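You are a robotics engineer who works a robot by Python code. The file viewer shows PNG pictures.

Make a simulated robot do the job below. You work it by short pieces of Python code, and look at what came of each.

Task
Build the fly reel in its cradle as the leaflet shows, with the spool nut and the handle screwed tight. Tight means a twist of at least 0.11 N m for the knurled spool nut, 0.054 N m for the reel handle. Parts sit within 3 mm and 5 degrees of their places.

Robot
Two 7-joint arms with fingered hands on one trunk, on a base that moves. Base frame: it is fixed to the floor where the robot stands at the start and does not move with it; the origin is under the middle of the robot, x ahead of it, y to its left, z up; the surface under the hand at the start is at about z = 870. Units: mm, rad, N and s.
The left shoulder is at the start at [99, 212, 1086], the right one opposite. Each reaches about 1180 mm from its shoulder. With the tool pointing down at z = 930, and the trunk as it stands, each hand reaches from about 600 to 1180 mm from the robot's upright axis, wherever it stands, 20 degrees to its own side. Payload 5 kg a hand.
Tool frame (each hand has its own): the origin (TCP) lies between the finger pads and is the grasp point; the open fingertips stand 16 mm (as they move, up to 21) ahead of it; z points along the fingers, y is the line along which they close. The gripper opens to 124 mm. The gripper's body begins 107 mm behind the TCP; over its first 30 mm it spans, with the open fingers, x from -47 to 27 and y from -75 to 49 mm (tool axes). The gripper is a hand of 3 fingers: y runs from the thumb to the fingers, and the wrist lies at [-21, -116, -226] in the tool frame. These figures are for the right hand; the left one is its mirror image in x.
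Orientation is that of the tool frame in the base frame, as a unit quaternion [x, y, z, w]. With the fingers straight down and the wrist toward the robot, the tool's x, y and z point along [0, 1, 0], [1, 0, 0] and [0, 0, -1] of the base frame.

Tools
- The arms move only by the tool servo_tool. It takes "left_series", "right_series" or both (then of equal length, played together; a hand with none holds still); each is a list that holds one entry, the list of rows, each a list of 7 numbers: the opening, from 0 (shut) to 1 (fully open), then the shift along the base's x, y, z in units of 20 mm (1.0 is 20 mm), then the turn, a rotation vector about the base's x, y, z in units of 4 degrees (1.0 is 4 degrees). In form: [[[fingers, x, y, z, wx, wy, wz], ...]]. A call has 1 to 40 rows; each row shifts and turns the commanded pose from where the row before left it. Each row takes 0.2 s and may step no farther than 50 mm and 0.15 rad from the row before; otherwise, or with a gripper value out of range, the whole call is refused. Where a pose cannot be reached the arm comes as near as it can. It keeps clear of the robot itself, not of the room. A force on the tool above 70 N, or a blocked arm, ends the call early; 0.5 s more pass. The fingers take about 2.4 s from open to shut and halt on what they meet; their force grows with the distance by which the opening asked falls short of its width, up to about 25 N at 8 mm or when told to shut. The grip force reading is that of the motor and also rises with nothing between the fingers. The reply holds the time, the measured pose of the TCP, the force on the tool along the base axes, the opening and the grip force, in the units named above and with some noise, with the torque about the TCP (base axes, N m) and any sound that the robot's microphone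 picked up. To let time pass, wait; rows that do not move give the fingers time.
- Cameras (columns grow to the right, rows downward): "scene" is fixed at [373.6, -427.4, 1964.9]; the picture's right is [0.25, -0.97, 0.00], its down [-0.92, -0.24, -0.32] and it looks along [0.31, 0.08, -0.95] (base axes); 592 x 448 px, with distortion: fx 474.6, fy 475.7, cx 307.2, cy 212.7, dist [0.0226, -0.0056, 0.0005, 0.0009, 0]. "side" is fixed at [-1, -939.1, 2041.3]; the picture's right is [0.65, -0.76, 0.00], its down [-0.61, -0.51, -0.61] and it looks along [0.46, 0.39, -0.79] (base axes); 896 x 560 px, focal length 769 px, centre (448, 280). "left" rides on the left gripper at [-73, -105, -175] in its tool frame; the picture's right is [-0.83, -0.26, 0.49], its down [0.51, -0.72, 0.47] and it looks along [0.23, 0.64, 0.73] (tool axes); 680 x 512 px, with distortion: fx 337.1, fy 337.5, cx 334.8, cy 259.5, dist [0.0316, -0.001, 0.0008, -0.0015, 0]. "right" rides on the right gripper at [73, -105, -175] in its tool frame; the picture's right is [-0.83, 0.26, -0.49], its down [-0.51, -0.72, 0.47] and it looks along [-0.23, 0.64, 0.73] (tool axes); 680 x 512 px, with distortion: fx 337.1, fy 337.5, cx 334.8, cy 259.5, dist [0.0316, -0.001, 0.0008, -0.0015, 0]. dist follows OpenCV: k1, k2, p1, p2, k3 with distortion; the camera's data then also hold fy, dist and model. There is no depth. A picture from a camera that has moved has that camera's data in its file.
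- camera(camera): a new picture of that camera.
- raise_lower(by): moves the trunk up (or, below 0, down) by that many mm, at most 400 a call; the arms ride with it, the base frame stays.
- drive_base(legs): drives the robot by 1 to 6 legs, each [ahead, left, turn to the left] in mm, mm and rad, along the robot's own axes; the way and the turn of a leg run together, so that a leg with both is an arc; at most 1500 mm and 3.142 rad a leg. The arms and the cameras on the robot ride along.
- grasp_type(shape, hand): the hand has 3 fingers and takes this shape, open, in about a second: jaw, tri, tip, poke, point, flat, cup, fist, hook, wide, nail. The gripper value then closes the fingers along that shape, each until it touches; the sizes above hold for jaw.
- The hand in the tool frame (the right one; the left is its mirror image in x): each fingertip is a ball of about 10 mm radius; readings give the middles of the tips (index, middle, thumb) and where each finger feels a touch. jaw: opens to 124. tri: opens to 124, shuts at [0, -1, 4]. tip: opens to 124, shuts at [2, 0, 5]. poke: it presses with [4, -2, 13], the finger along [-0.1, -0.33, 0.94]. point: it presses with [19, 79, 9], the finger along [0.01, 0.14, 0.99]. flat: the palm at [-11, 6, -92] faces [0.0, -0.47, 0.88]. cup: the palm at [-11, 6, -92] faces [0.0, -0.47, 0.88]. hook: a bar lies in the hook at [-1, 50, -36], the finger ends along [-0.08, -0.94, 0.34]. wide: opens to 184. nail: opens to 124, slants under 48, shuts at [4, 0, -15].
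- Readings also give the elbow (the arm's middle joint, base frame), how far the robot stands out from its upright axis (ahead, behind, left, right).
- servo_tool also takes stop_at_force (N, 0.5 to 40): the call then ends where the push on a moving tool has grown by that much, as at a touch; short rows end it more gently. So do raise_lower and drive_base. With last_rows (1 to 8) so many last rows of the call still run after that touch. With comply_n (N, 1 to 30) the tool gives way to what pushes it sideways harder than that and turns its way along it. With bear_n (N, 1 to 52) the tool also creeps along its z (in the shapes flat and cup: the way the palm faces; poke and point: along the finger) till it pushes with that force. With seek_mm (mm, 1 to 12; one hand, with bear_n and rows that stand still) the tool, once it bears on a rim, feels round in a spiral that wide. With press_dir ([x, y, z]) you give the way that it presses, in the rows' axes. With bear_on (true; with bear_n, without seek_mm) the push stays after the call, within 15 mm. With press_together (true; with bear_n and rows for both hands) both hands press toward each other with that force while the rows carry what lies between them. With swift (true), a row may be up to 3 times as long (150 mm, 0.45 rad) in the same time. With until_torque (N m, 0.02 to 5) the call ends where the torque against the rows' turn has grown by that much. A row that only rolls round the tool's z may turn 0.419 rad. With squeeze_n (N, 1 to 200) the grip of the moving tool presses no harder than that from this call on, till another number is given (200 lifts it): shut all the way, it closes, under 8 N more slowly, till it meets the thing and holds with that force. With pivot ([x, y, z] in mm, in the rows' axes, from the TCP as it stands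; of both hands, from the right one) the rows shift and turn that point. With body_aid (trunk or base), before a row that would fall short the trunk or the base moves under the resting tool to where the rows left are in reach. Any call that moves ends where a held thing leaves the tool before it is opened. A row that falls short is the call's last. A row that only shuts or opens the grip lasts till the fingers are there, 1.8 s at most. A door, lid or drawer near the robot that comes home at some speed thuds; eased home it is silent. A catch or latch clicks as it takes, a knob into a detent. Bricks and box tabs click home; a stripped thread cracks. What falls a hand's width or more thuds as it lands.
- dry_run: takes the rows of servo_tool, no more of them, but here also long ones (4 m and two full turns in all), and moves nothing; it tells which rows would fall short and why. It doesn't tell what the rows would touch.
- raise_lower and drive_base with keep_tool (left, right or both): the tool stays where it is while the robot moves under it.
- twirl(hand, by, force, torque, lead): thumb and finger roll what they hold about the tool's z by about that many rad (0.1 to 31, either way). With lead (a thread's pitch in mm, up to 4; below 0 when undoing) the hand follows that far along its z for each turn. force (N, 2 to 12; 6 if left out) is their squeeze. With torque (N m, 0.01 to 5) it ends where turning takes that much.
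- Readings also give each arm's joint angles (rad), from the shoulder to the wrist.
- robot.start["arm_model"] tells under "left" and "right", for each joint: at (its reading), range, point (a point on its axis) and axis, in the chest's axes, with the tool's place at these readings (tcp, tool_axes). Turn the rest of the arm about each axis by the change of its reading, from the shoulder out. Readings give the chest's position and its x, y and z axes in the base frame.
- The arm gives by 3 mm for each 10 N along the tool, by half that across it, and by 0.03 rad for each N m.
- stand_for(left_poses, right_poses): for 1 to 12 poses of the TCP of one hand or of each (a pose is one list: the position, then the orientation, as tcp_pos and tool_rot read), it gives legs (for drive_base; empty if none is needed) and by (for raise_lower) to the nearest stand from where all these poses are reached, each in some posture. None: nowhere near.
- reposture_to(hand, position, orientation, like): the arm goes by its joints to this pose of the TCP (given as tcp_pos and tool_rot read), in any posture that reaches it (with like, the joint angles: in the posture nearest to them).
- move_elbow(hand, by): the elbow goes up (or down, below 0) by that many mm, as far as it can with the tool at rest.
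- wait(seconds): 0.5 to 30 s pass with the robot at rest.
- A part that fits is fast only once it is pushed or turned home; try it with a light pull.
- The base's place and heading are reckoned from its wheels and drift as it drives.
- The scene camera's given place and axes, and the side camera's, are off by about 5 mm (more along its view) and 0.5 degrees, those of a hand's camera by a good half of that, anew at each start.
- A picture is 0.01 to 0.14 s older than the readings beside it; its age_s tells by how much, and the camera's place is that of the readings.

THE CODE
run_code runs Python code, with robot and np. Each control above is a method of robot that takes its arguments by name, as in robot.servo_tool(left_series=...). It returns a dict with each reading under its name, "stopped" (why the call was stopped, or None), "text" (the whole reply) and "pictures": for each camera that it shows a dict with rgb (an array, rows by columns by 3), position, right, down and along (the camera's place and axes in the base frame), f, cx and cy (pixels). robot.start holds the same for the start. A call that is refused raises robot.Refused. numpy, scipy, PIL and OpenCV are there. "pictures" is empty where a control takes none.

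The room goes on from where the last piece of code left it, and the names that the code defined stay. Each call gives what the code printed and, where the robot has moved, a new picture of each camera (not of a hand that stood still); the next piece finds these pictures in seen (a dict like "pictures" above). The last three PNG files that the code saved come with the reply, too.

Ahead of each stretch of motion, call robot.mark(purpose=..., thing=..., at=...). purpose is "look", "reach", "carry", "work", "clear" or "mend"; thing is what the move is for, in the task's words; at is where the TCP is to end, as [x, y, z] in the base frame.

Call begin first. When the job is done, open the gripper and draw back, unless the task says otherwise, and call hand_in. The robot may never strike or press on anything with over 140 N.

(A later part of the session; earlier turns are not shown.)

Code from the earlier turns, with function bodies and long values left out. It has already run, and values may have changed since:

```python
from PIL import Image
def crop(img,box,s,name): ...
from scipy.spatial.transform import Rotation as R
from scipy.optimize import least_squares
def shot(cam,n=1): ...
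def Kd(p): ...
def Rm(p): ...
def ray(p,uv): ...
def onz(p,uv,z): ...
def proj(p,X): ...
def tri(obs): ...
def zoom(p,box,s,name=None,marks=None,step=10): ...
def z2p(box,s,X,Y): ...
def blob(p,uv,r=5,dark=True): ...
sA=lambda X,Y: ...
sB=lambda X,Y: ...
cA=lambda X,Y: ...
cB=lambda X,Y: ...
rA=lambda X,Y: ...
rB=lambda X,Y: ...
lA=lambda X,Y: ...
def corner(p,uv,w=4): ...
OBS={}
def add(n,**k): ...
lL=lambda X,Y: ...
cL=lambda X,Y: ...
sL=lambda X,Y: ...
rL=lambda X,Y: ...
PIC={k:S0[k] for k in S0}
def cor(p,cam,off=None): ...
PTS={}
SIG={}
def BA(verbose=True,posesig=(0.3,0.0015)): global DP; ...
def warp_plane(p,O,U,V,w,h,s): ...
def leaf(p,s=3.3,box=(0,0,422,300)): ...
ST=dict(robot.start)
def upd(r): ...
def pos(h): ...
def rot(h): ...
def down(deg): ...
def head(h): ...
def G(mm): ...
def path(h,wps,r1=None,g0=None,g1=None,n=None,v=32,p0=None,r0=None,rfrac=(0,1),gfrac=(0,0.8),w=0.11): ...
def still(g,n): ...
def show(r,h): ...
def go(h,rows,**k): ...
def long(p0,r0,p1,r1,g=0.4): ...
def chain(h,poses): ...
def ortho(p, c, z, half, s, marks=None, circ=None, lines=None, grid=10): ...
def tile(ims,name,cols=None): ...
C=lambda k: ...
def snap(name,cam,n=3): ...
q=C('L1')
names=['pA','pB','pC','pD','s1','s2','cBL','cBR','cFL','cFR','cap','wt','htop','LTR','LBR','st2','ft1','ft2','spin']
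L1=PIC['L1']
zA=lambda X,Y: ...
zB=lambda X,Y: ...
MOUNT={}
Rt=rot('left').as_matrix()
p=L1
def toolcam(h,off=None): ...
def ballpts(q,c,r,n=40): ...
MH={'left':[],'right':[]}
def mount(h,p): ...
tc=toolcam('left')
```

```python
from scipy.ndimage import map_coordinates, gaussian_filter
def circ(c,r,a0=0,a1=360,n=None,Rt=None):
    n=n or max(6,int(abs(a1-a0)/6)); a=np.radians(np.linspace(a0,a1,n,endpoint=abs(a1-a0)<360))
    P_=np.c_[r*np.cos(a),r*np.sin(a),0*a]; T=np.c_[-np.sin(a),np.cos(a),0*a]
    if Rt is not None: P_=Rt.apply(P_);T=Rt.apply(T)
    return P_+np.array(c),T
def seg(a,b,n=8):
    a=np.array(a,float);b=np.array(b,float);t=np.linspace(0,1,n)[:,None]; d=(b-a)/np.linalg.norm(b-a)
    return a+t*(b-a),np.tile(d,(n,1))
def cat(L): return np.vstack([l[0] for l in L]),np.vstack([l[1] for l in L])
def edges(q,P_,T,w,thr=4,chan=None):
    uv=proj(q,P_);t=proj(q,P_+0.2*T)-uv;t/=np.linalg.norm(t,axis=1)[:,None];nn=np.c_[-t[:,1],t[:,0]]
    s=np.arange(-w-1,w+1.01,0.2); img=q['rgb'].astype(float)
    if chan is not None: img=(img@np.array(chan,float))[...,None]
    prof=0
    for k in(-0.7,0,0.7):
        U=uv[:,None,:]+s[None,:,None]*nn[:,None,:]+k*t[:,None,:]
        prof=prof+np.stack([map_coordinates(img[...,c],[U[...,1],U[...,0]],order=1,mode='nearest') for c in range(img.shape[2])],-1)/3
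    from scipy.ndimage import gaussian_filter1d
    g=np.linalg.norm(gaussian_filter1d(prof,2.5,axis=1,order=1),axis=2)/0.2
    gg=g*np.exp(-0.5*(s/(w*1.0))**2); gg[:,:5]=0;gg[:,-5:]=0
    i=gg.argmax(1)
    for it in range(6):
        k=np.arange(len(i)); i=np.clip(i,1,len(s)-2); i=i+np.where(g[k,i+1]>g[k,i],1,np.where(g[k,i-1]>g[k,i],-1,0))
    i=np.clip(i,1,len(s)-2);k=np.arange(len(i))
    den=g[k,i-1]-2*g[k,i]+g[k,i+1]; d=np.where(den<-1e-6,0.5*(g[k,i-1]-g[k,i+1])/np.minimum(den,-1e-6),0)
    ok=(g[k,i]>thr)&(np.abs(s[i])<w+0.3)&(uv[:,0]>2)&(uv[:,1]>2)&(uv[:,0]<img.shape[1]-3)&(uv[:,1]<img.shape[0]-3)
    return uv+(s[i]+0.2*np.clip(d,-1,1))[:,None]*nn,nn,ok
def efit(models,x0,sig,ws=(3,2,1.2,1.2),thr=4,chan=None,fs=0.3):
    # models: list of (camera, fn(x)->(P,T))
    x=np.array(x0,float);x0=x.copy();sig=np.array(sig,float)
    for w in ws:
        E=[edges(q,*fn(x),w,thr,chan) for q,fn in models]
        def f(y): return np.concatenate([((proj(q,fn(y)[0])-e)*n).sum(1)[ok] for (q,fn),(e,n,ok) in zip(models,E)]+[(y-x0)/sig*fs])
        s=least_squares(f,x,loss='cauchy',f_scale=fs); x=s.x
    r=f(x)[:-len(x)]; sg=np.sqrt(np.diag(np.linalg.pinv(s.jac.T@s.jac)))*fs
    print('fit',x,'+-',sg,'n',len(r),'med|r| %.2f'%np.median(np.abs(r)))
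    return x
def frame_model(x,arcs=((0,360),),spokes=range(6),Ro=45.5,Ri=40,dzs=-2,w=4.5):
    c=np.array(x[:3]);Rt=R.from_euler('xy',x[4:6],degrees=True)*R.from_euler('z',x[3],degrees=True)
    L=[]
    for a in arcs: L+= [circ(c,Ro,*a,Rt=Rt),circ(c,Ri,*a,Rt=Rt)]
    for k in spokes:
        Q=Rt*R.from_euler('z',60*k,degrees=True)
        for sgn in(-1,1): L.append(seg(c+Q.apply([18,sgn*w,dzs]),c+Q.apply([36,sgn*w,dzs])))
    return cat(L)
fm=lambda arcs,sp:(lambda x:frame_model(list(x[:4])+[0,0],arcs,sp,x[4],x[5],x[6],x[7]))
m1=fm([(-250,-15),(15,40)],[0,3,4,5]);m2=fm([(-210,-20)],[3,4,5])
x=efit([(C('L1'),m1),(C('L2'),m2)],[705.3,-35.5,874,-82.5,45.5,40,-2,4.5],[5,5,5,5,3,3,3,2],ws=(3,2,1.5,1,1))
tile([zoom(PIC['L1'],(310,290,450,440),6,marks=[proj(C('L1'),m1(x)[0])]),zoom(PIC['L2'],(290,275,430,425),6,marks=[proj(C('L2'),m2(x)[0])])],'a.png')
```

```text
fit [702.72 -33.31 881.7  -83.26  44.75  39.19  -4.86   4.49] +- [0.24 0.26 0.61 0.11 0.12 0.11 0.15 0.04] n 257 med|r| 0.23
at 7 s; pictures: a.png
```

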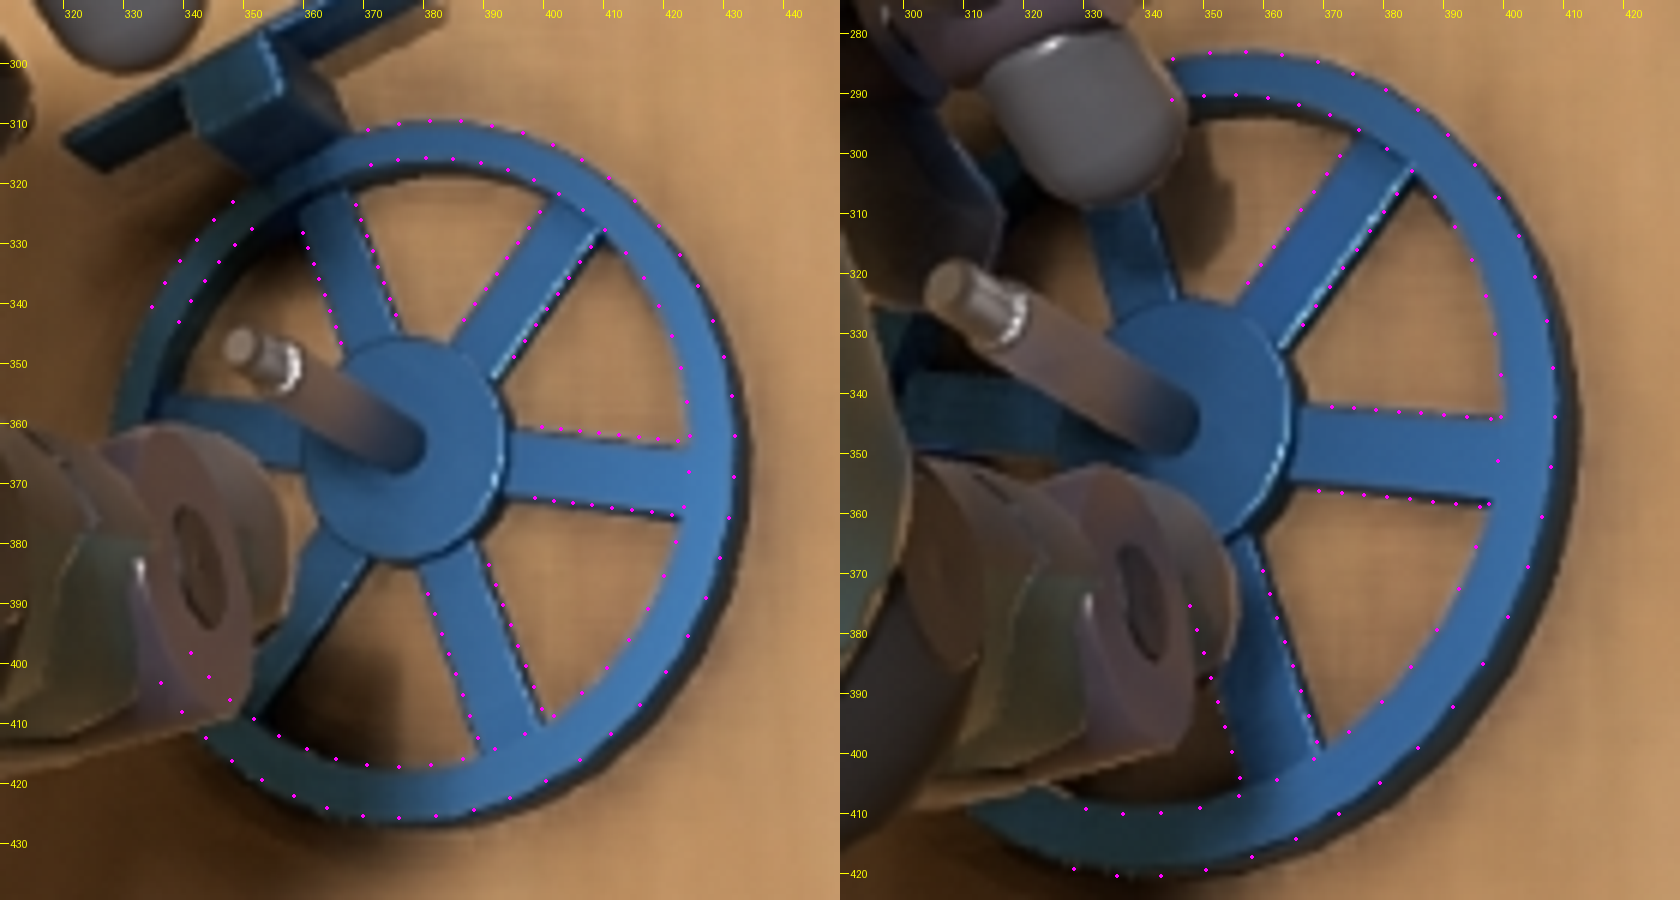

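```python
r=go('left',still(0,2),squeeze_n=18)
snap('L3','left'); print(mount('left',PIC['L3']))
zoom(PIC['L3'],(270,240,460,430),6,'a.png',marks=[ballpts(tc,c,10) for c in ST['left_fingertips']])
```

```text
stopped: None | t 8.7
left [703.6 -36.1 904.2] head -82.32 tilt [-0.47  0.2 ] F [0.6, 0.4, 0.5] M [0.01, -0.02, -0.01] gap 0.0 gf 12.5 tips [[-12.2, 3.5, 4.5], [12.5, 6.0, 2.8], [0.4, -1.4, 1.2]]
  > left_mean force: [0.03, 0.03, 0.18]
  > right_mean force: [0.0, -0.05, 0.19]
  > left joints allow a turn about the tool's z of: [2.793, -3.142]
[ -71.96 -104.97 -174.78]
at 9 s; pictures: scene, left, side, a.png
```

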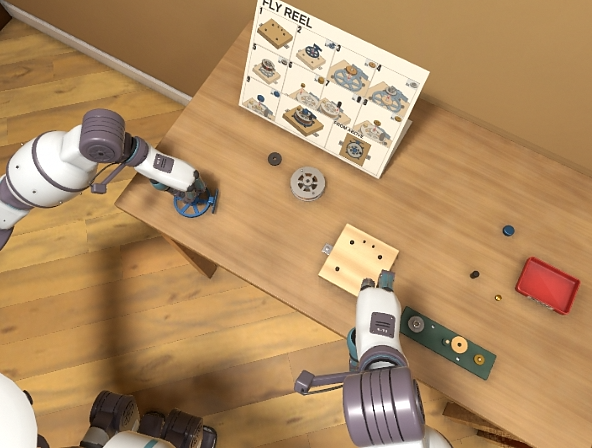

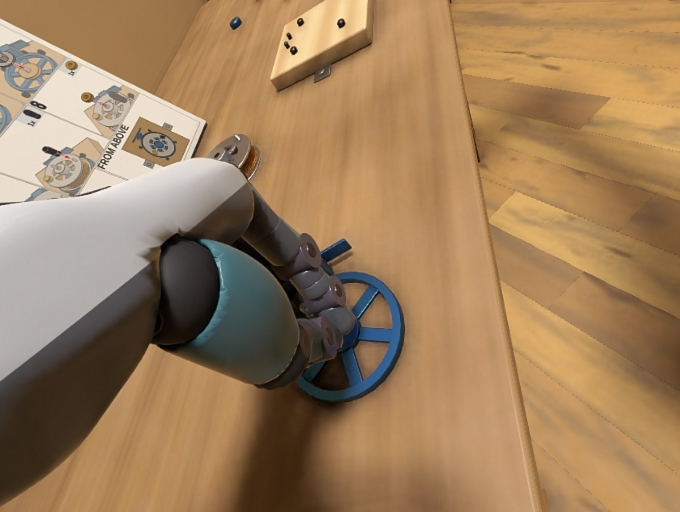

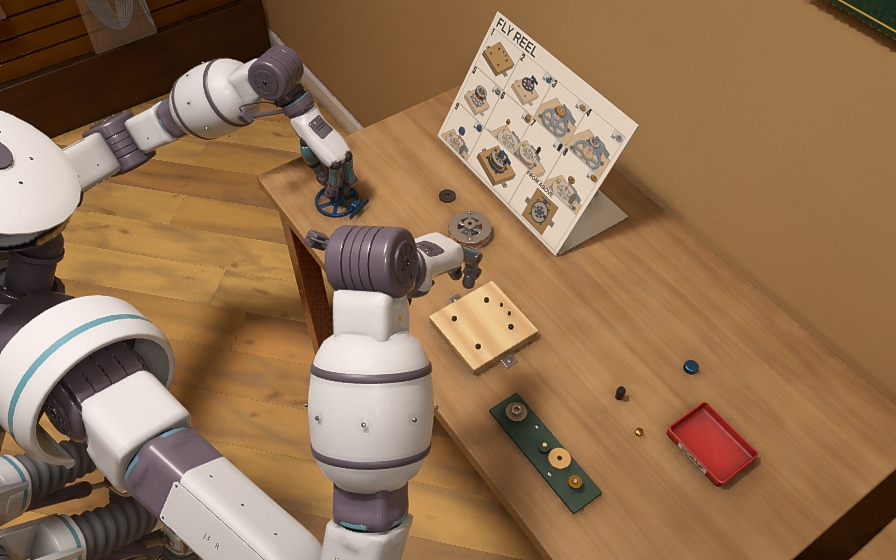

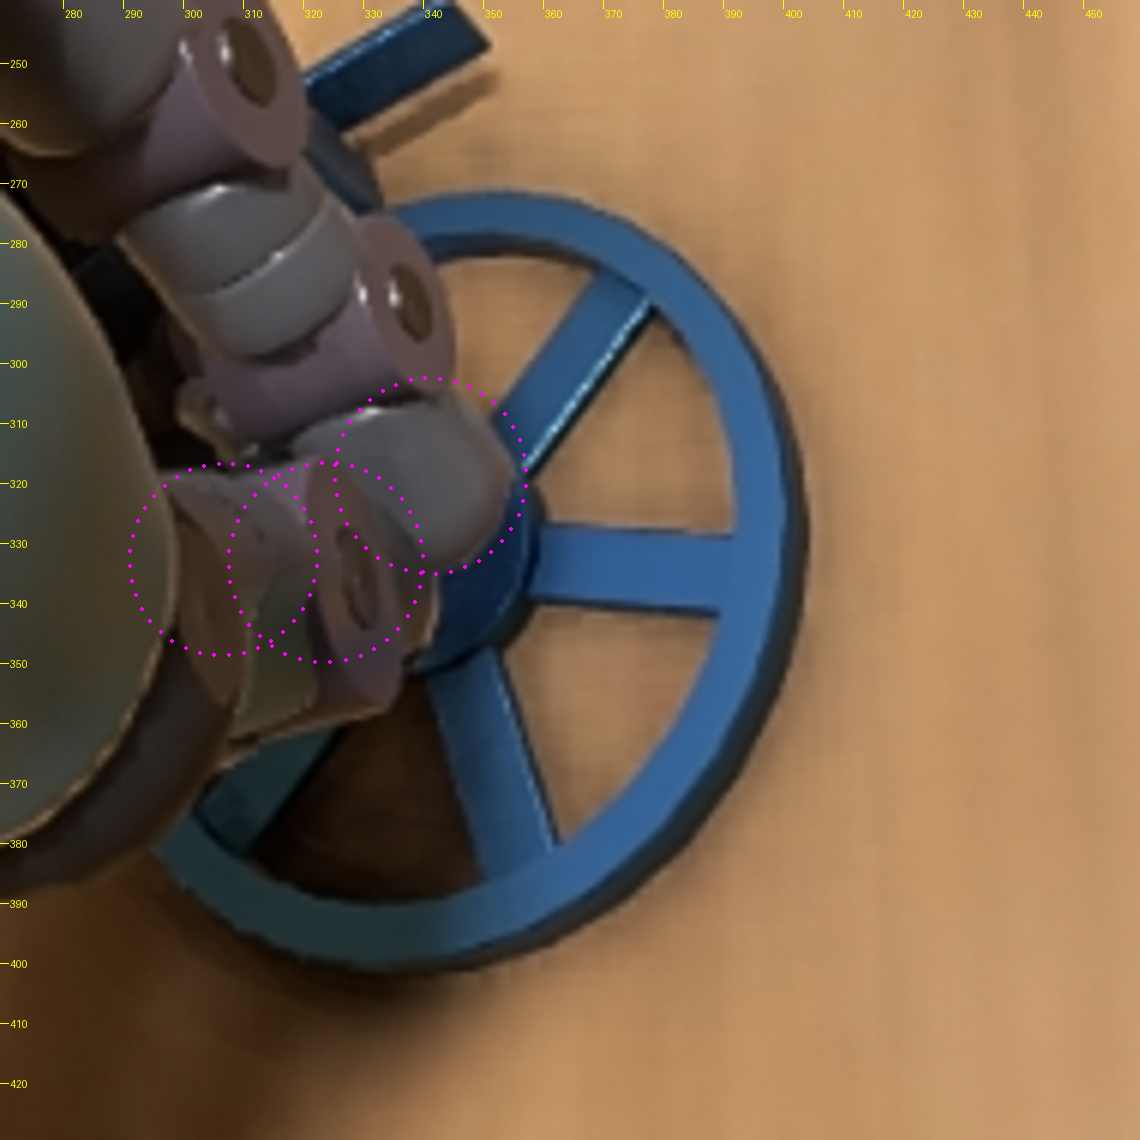

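```python
print(r['text'])
m3=lambda x:frame_model(list(x[:6]),[(-210,-20)],[3,4,5],44.75,39.19,-4.86,4.49)
x3=efit([(C('L3'),m3)],[704.5,-46,881.7,-83.3,0,0],[5,5,0.5,5,1,1],ws=(5,3,2,1.5,1,1))
print(rot('left').inv().apply(x3[:3]-pos('left')))
tile([zoom(PIC['L3'],(270,240,420,420),6,marks=[proj(C('L3'),m3(x3)[0])]),zoom(seen['side'],(295,140,385,230),10)],'a.png')
```

```text
clock: 8.7
left_tcp_pos: [703.6, -36.1, 904.2]
left_tool_rot: [0.998, 0.067, -0.004, -0.002]
left_ft_force: [0.6, 0.4, 0.5]
left_mean force: [0.03, 0.03, 0.18]
left_moment: [0.01, -0.02, -0.01]
left_finger_gap: 0.0
left_finger_force: 12.5
left_shape: tri
left_fingertips: [[-12.2, 3.5, 4.5], [12.5, 6.0, 2.8], [0.4, -1.4, 1.2]]
left_joint angles: [1.735, 0.466, -0.841, 1.803, 1.438, -1.517, -0.298]
left_elbow: [501.5, 403.8, 910.2]
right_tcp_pos: [479.8, -500.5, 1140.9]
right_tool_rot: [0.708, 0.707, -0.001, -0.001]
right_ft_force: [0.3, 1.3, 0.2]
right_mean force: [0.0, -0.05, 0.19]
right_moment: [-0.03, -0.04, -0.01]
right_finger_gap: 123.5
right_finger_force: 0.0
right_shape: jaw
right_fingertips: [[8.8, 71.7, 4.6], [-15.9, 72.0, 5.1], [-1.0, -71.4, 2.2]]
right_joint angles: [0.33, 1.438, 1.155, 2.166, 1.621, -1.782, 0.485]
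right_elbow: [104.9, -689.5, 1051.5]
left joints allow a turn about the tool's z of: [2.793, -3.142]
trunk travel left (down, up): [-275.0, 288.0]
robot x, y, heading: [0.2, -1.3, 0.001]
stands out: [768.0, 297.0, 494.0, 770.0]
chest position: [84.5, 0.7, 1096.8]
chest axes: [[0.807, 0.0, -0.5905], [0.0, 1.0, 0.0], [0.5905, 0.0, 0.807]]
fit [705.05 -45.65 880.98 -83.25   0.23  -0.52] +- [0.13 0.18 0.35 0.19 0.28 0.32] n 108 med|r| 0.12
[ 0.33  9.76 23.18]
at 9 s; pictures: a.png
```

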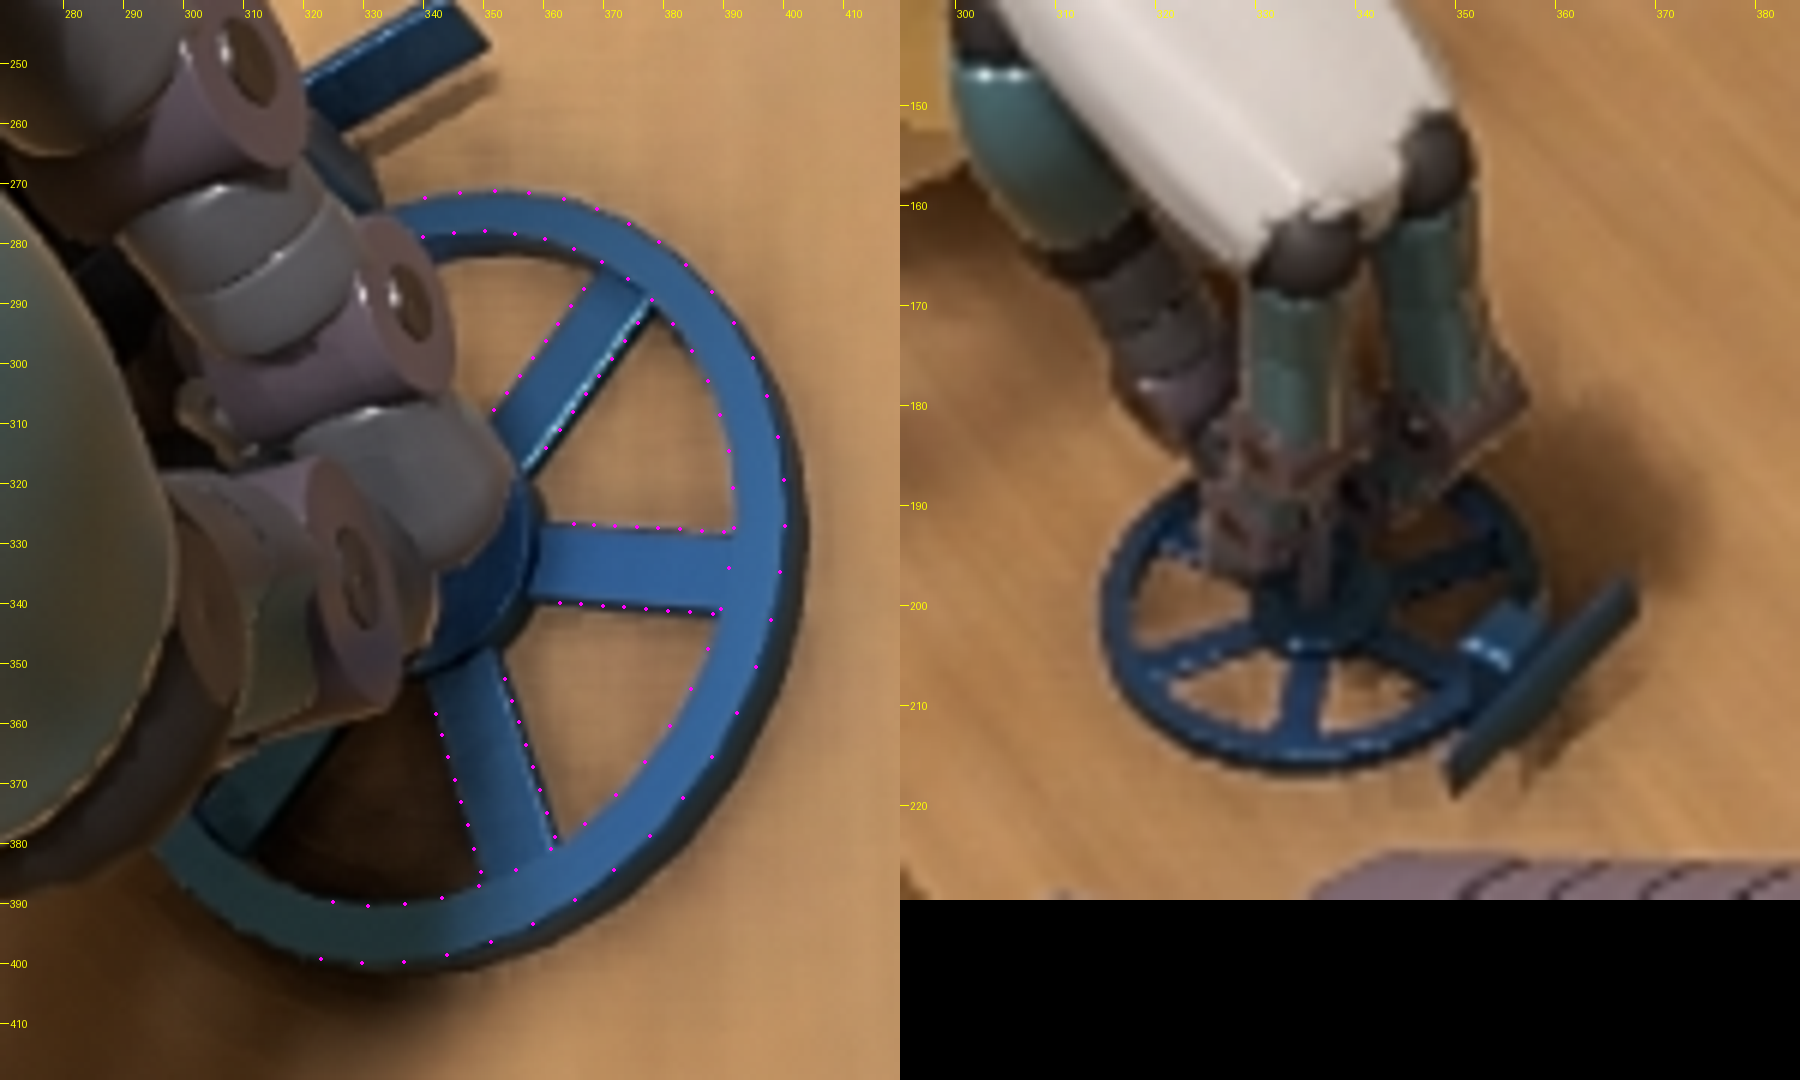

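```python
robot.mark(purpose='mend',thing='reel frame',at=[706,-46,907])
rows=still(G(42),2)+path('left',[[705.5,-44,930]],None,G(42),G(42),n=3)
r=go('left',rows)
r=upd(robot.grasp_type(shape='tip',hand='left')); show(r,'left')
r=go('left',still(G(28),1))
snap('L4','left'); print(mount('left',PIC['L4']))
x4=efit([(C('L4'),m3)],x3,[5,5,0.5,5,1,1],ws=(5,3,2,1.5,1,1))
print(rot('left').inv().apply(x4[:3]-pos('left')))
zoom(PIC['L4'],(270,240,460,430),6,'a.png',marks=[ballpts(tc,c,10) for c in ST['left_fingertips']]+[proj(C('L4'),m3(x4)[0])])
```

```text
stopped: None | t 10.9
left [707.2 -42.7 930.6] head -82.43 tilt [-0.37  0.32] F [0.3, 0.5, 0.4] M [0.0, -0.01, 0.02] gap 42.1 gf 0.0 tips [[-11.4, 30.6, 4.6], [12.7, 30.4, 4.3], [-0.4, -32.3, 4.5]]
  > left joints allow a turn about the tool's z of: [2.793, -3.665]
stopped: None | t 11.8
left [707.3 -42.7 930.7] head -82.32 tilt [-0.36  0.21] F [0.1, 0.6, 0.6] M [0.0, -0.04, 0.0] gap 111.9 gf 0.0 tips [[-1.0, 65.1, 5.4], [12.7, -4.7, -52.6], [-0.2, -70.9, 1.5]]
stopped: None | t 14.4
left [707.3 -42.7 930.6] head -82.32 tilt [-0.36  0.21] F [-0.5, -0.8, -0.6] M [0.01, -0.01, 0.0] gap 24.0 gf 0.1 tips [[-1.8, 23.4, 5.1], [13.4, -4.0, -57.2], [0.3, -23.9, 4.8]]
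  > left_mean force: [0.02, 0.08, 0.01]
  > right_mean force: [-0.06, -0.01, -0.02]
  > left joints allow a turn about the tool's z of: [2.793, -3.665]
[ -72.09 -103.7  -175.74]
fit [704.16 -46.13 886.51 -80.12  -1.13  -5.41] +- [0.18 0.29 0.64 0.23 0.53 0.76] n 96 med|r| 0.27
[-3.32  3.17 44.09]
at 14 s; pictures: scene, left, side, a.png
```

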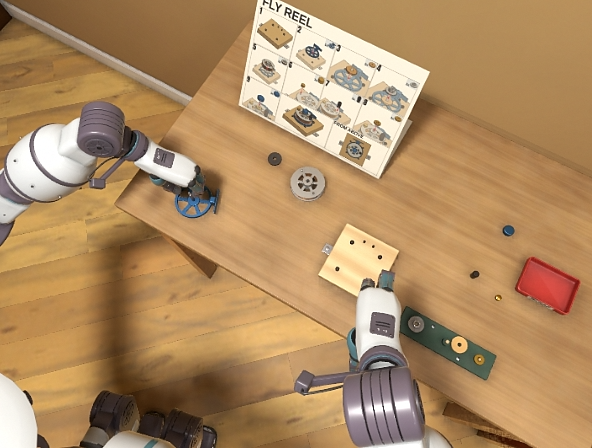

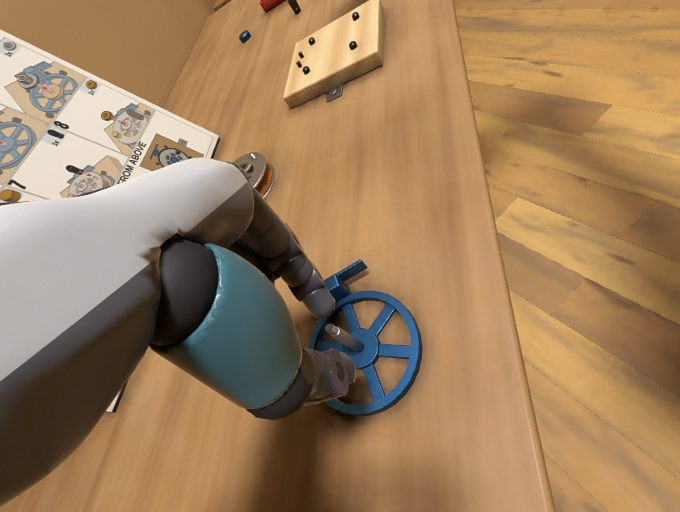

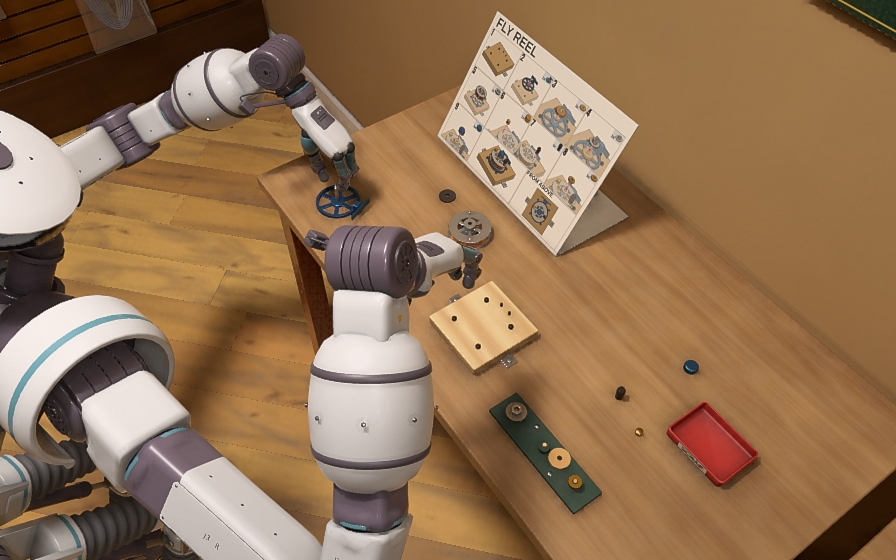

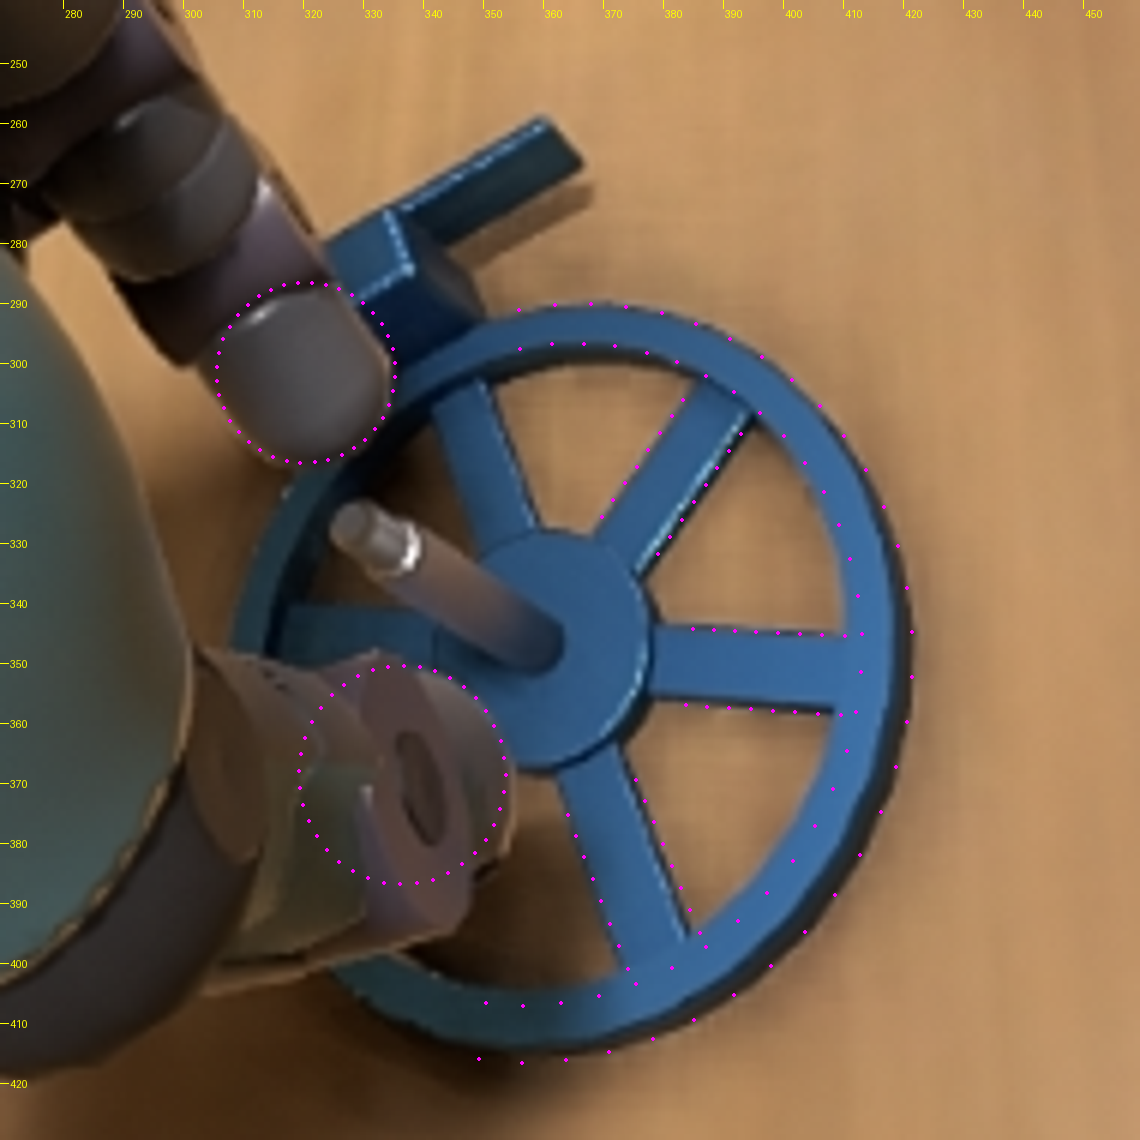

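```python
NOM={'left':np.array([-73,-105,-175.]),'right':np.array([73,-105,-175.])}
MR={}
for h in NOM:
    M=np.mean([m[3] for m in MH[h]],0) if MH[h] else MOUNT[h][1]
    U,_,Vt=np.linalg.svd(M); MR[h]=U@Vt
def ctool(p,h):
    M=Rm(p);U,_,Vt=np.linalg.svd(M);Rt=(U@Vt).T@MR[h]
    return np.array(p['position'])-Rt@NOM[h],R.from_matrix(Rt)
for k in ['left','L1','L2','L3','L4']:
    t,Q=ctool(PIC[k],'left'); print(k,t,np.degrees(Q.apply([0,0,1])[:2]))
def autopins(k,names=('pA','pB','pC','pD','s1','s2'),shift=(0,0)):
    q=C(k)
    for n in names:
        uv=proj(q,PTS[n])[0]+shift; d=np.linalg.norm(PTS[n]-q['position']); rad=int(np.ceil((7.5 if n[0]=='p' else 5.5)*q['f']/d))+1
        if uv.min()<rad+1 or uv[0]>679-rad or uv[1]>511-rad: continue
        OBS[n]=[o for o in OBS[n] if o[0]!=k]
        b=blob(PIC[k],uv,rad); add(n,**{k:b}); print(n,(b-uv).round(1),end=' ')
    print()
autopins('L2',['pA','pB','pC','s1','s2']);autopins('L4')
z6=lambda X,Y:z2p((270,240),6,X,Y)
add('spin',L2=z6(233,492)); add('ft2',L2=z6(476,55)); add('fhub',L2=z6(452,630))
BA(verbose=['pA','pB','pC','pD','fhub','spin','ft1','ft2','cBL'],posesig=(1,0.002))
print({k:(v[:3].round(2),np.degrees(v[3:]).round(2)) for k,v in DP.items()})
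x=efit([(C('L1'),m1),(C('L2'),m2)],x,[5,5,5,5,3,3,3,2],ws=(1.5,1,1))
m4=lambda y:frame_model([y[0],y[1],x[2],y[2],0,0],[(-210,-20)],[0,3,4,5],*x[4:8])
x4=efit([(C('L4'),m4)],[705.6,-47.5,-83.3],[5,5,5],ws=(2,1.5,1,1))
print(onz(C('L4'),z6(352,522),PTS['spin'][2]))
zoom(PIC['L4'],(270,240,460,430),6,'a.png',marks=[proj(C('L4'),m4(x4)[0])])
```

```text
left [ 831.05  -63.7  1111.97] [-0.05 -0.11]
L1 [703.22 -31.77 963.72] [ 0.14 -0.13]
L2 [704.85 -35.81 904.03] [-0.41  0.22]
L3 [704.91 -35.92 904.06] [-0.39  0.21]
L4 [707.88 -44.04 931.17] [-0.5   0.17]
pA [-1.7 -0.8] pB [-0.1 -0.1] pC [0.1 0.3] s1 [1.8 1.3] s2 [-0.  0.] 
pA [-2.  -0.9] pB [-0.8 -0.5] pC [-0.8 -0.2] pD [-1.1 -0.4] s1 [0.8 0.9] s2 [-0.8 -0.5] 
side rms 0.19 []
scene rms 0.25 [('spin', array([-0.4, -1.5]))]
right rms 0.22 []
L1 rms 0.3 []
L2 rms 0.45 [('pA', array([1.2, 0.4])), ('s1', array([-1.1, -0.3]))]
L4 rms 0.37 [('s1', array([-1. , -0.2]))]
left rms 0.11 []
scene [ 1.49 -2.29 -9.65] [ 0.34 -0.03  0.11] +- [2.64 3.01 3.4 ] [0.16 0.14 0.14]
side [-1.1  -2.24  3.21] [0.15 0.35 0.28] +- [2.95 2.87 4.72] [0.12 0.12 0.15]
left [ 5.22 -0.41  3.05] [ 0.12  0.29 -0.02] +- [1.68 1.54 2.04] [0.14 0.14 0.13]
right [ 2.   -1.17  2.07] [ 0.01  0.11 -0.15] +- [1.8  1.86 2.25] [0.15 0.14 0.14]
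pA [ 691.99 -455.13  896.16] [1.48 1.78 2.8 ]
pB [ 672.68 -524.94  895.59] [1.58 1.94 2.83]
pC [ 621.08 -435.32  895.09] [1.46 1.71 2.77]
pD [ 602.04 -505.91  895.64] [1.59 1.9  2.81]
cBL [ 736.22 -432.48  891.28] [1.47 1.71 2.82]
spin [705.14 -36.63 919.49] [1.26 1.26 3.03]
fhub [704.9  -36.09 872.57] [1.26 1.24 3.26]
ft1 [741.55 -91.81 889.59] [1.18 1.17 2.93]
ft2 [680.63 -99.01 889.37] [1.15 1.25 2.85]
{'left': (array([0.1 , 0.14, 0.42]), array([ 0.  , -0.02,  0.02])), 'right': (array([ 0.35, -0.21,  0.13]), array([ 0.  ,  0.03, -0.04])), 'L1': (array([ 0.21, -0.65,  0.5 ]), array([ 0.01,  0.03, -0.06])), 'L2': (array([-0.13,  0.32, -0.66]), array([0.02, 0.01, 0.  ])), 'L4': (array([ 0.48,  0.09, -0.09]), array([-0.  ,  0.04,  0.02]))}
fit [704.77 -35.75 875.12 -83.83  45.93  40.22  -4.23   4.5 ] +- [0.22 0.24 0.58 0.09 0.12 0.1  0.14 0.04] n 257 med|r| 0.16
fit [707.14 -50.84 -82.3 ] +- [0.06 0.05 0.14] n 124 med|r| 0.22
[708.08 -51.56 919.49]
at 14 s; pictures: a.png
```

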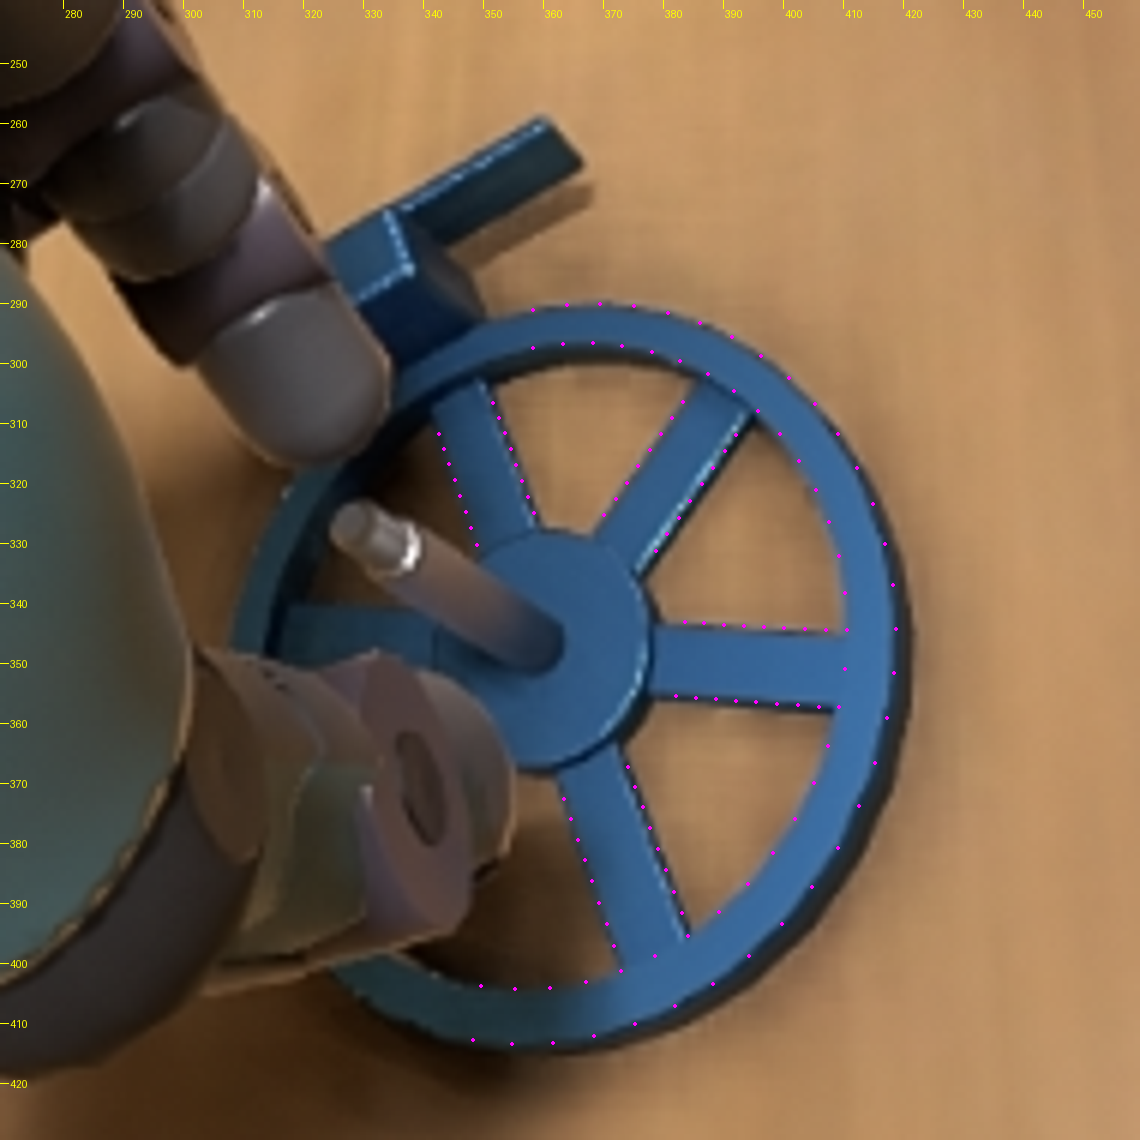

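```python
for h in NOM: MOUNT[h]=(NOM[h],MR[h])
def blob(p,uv,r=5,dark=True):
    from scipy.ndimage import label,binary_fill_holes,binary_dilation
    g=p['rgb'].astype(float)[...,:2].mean(2); u,v=int(round(uv[0])),int(round(uv[1])); r=r+2
    y0,x0=max(v-r,0),max(u-r,0)
    w=g[y0:v+r+1,x0:u+r+1]
    if not dark: w=255-w
    bg=np.percentile(w,75); lo=np.percentile(w,3)
    a=np.clip(((bg-w)/(bg-lo)-0.25)/0.5,0,1)
    lab,n=label(a>0.5)
    yy,xx=np.mgrid[y0:y0+w.shape[0],x0:x0+w.shape[1]]
    best=min(range(1,n+1),key=lambda i:np.hypot(xx[lab==i].mean()-uv[0],yy[lab==i].mean()-uv[1]))
    m=binary_fill_holes(lab==best); a=np.where(m&(lab!=best),1,a)*(binary_dilation(m)&((lab==0)|(lab==best)))
    return np.array([(a*xx).sum(),(a*yy).sum()])/a.sum()
def now(h):
    return ctool(robot.camera(camera=h)['pictures'][h],h)
def rel(h,d,g0,g1=None,n=None,r1=None,**k):
    p0=pos(h); W=[p0+np.array(x,float) for x in np.atleast_2d(d)]
    return path(h,W,r1,g0,g1,n=n,**k)
r=go('left',rel('left',[[0.8,-5.5,-10],[1.2,-6.6,-25.5]],G(28),G(22),n=4))
snap('L5','left'); t,Q=ctool(PIC['L5'],'left'); print(t)
x5=efit([(C('L5'),m4)],x4,[5,5,5],ws=(2,1.5,1,1))
print(Q.inv().apply(np.array([x5[0],x5[1],t[2]-5])-t))
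tc=toolcam('left')
zoom(PIC['L5'],(270,240,460,430),6,'a.png',marks=[ballpts(tc,c,10) for c in ST['left_fingertips'][::2]]+[proj(C('L5'),m4(x5)[0])]+[proj(tc,[[-1,0,z] for z in (-10,-5,0,5,10)])])
```

```text
stopped: None | t 15.5
left [708.5 -48.  904. ] head -82.32 tilt [-0.37  0.43] F [1.3, -1.1, -0.2] M [-0.04, 0.01, 0.01] gap 21.8 gf 0.2 tips [[-1.5, 21.4, 5.9], [13.4, -4.0, -57.2], [0.4, -21.6, 4.6]]
  > left joints allow a turn about the tool's z of: [2.793, -3.142]
[709.12 -49.48 904.7 ]
fit [707.57 -50.85 -82.68] +- [0.05 0.04 0.11] n 124 med|r| 0.18
[-1.68  1.18  5.01]
at 16 s; pictures: scene, left, side, a.png
```

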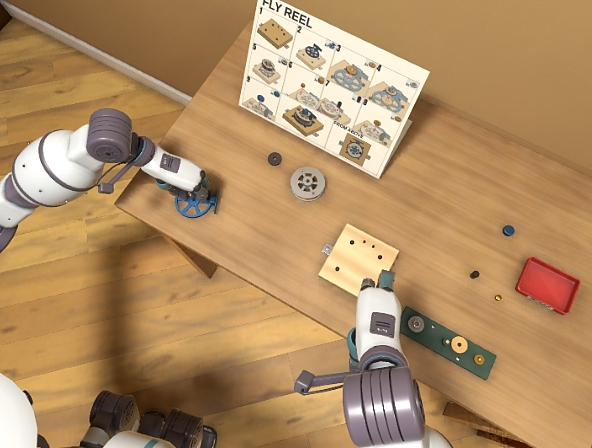

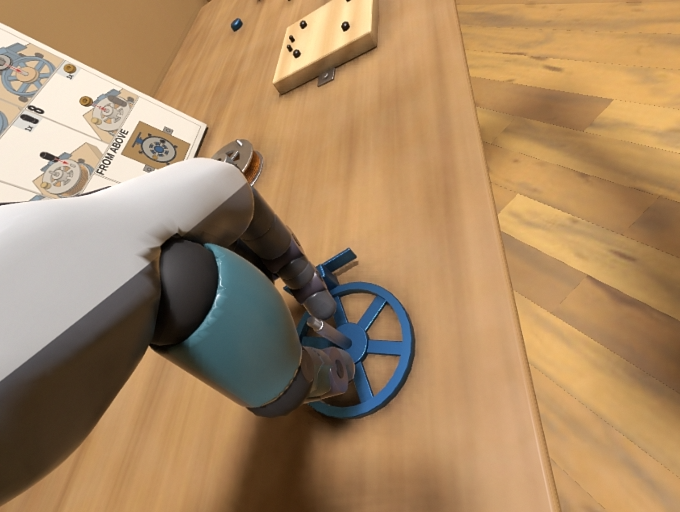

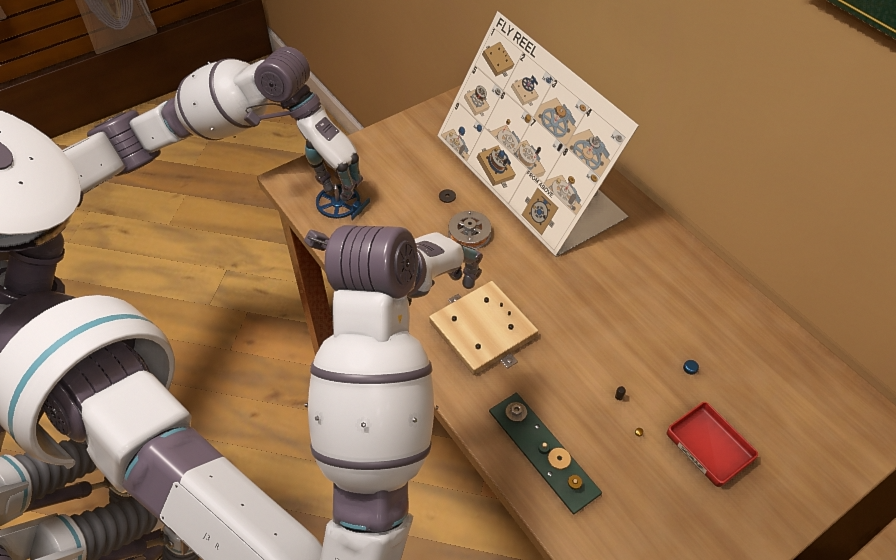

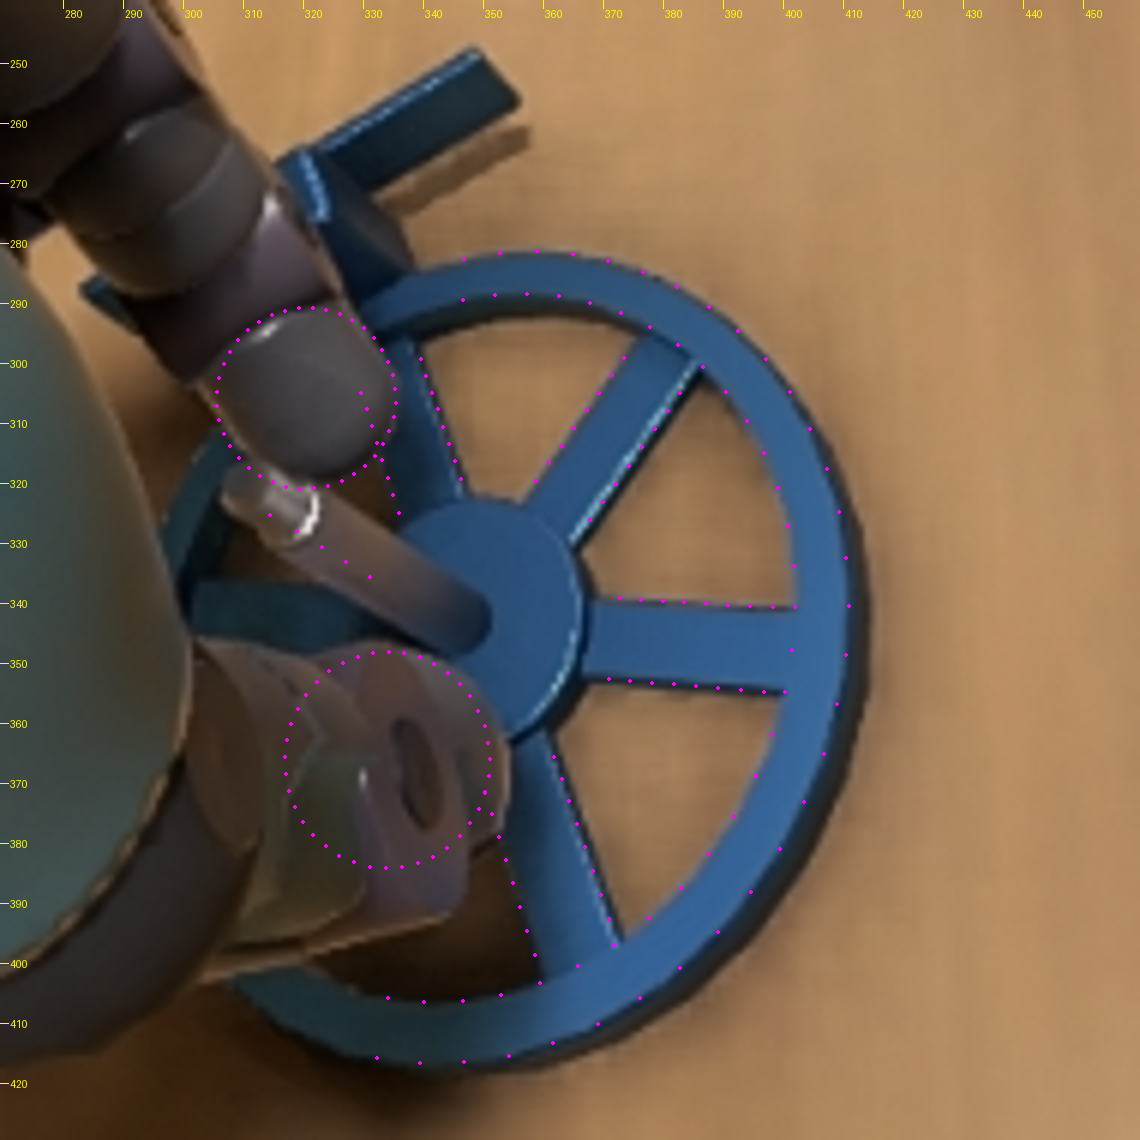

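```python
r=go('left',still(0,2),squeeze_n=15)
snap('L6','left'); t,Q=ctool(PIC['L6'],'left'); print(t)
m6=lambda y:frame_model(list(y[:6]),[(-200,-20)],[3,4,5],*x[4:8]) 
FD=x[4:8].copy()
m6=lambda y:frame_model(list(y[:6]),[(-200,-20)],[3,4,5],*FD) 
x6=efit([(C('L6'),m6)],[708,-49.8,875.1,-82.6,0,0],[5,5,0.5,5,1,1],ws=(2,1.5,1,1))
print(Q.inv().apply(x6[:3]-t))
zoom(PIC['L6'],(270,240,460,430),6,'a.png',marks=[proj(C('L6'),m6(x6)[0])])
```

```text
stopped: None | t 17.3
left [708.5 -48.3 904. ] head -82.21 tilt [-0.48  0.31] F [0.1, -0.1, -0.2] M [-0.03, -0.01, -0.02] gap 2.6 gf 15.2 tips [[-3.1, 9.2, 6.0], [11.8, -5.6, -65.8], [-0.3, -13.1, 3.4]]
  > left_mean force: [0.24, 0.11, 0.04]
  > left_touch: [[-2.6, 1.6, 5.4], -, [-0.6, -4.9, 3.2]]
  > right_mean force: [0.1, 0.04, 0.04]
  > left joints allow a turn about the tool's z of: [2.793, -3.142]
[709.09 -49.73 904.7 ]
fit [707.37 -49.32 874.75 -83.04   0.07   0.6 ] +- [0.13 0.17 0.36 0.18 0.29 0.37] n 105 med|r| 0.16
[-1.42 -0.46 29.97]
at 17 s; pictures: scene, left, side, a.png
```

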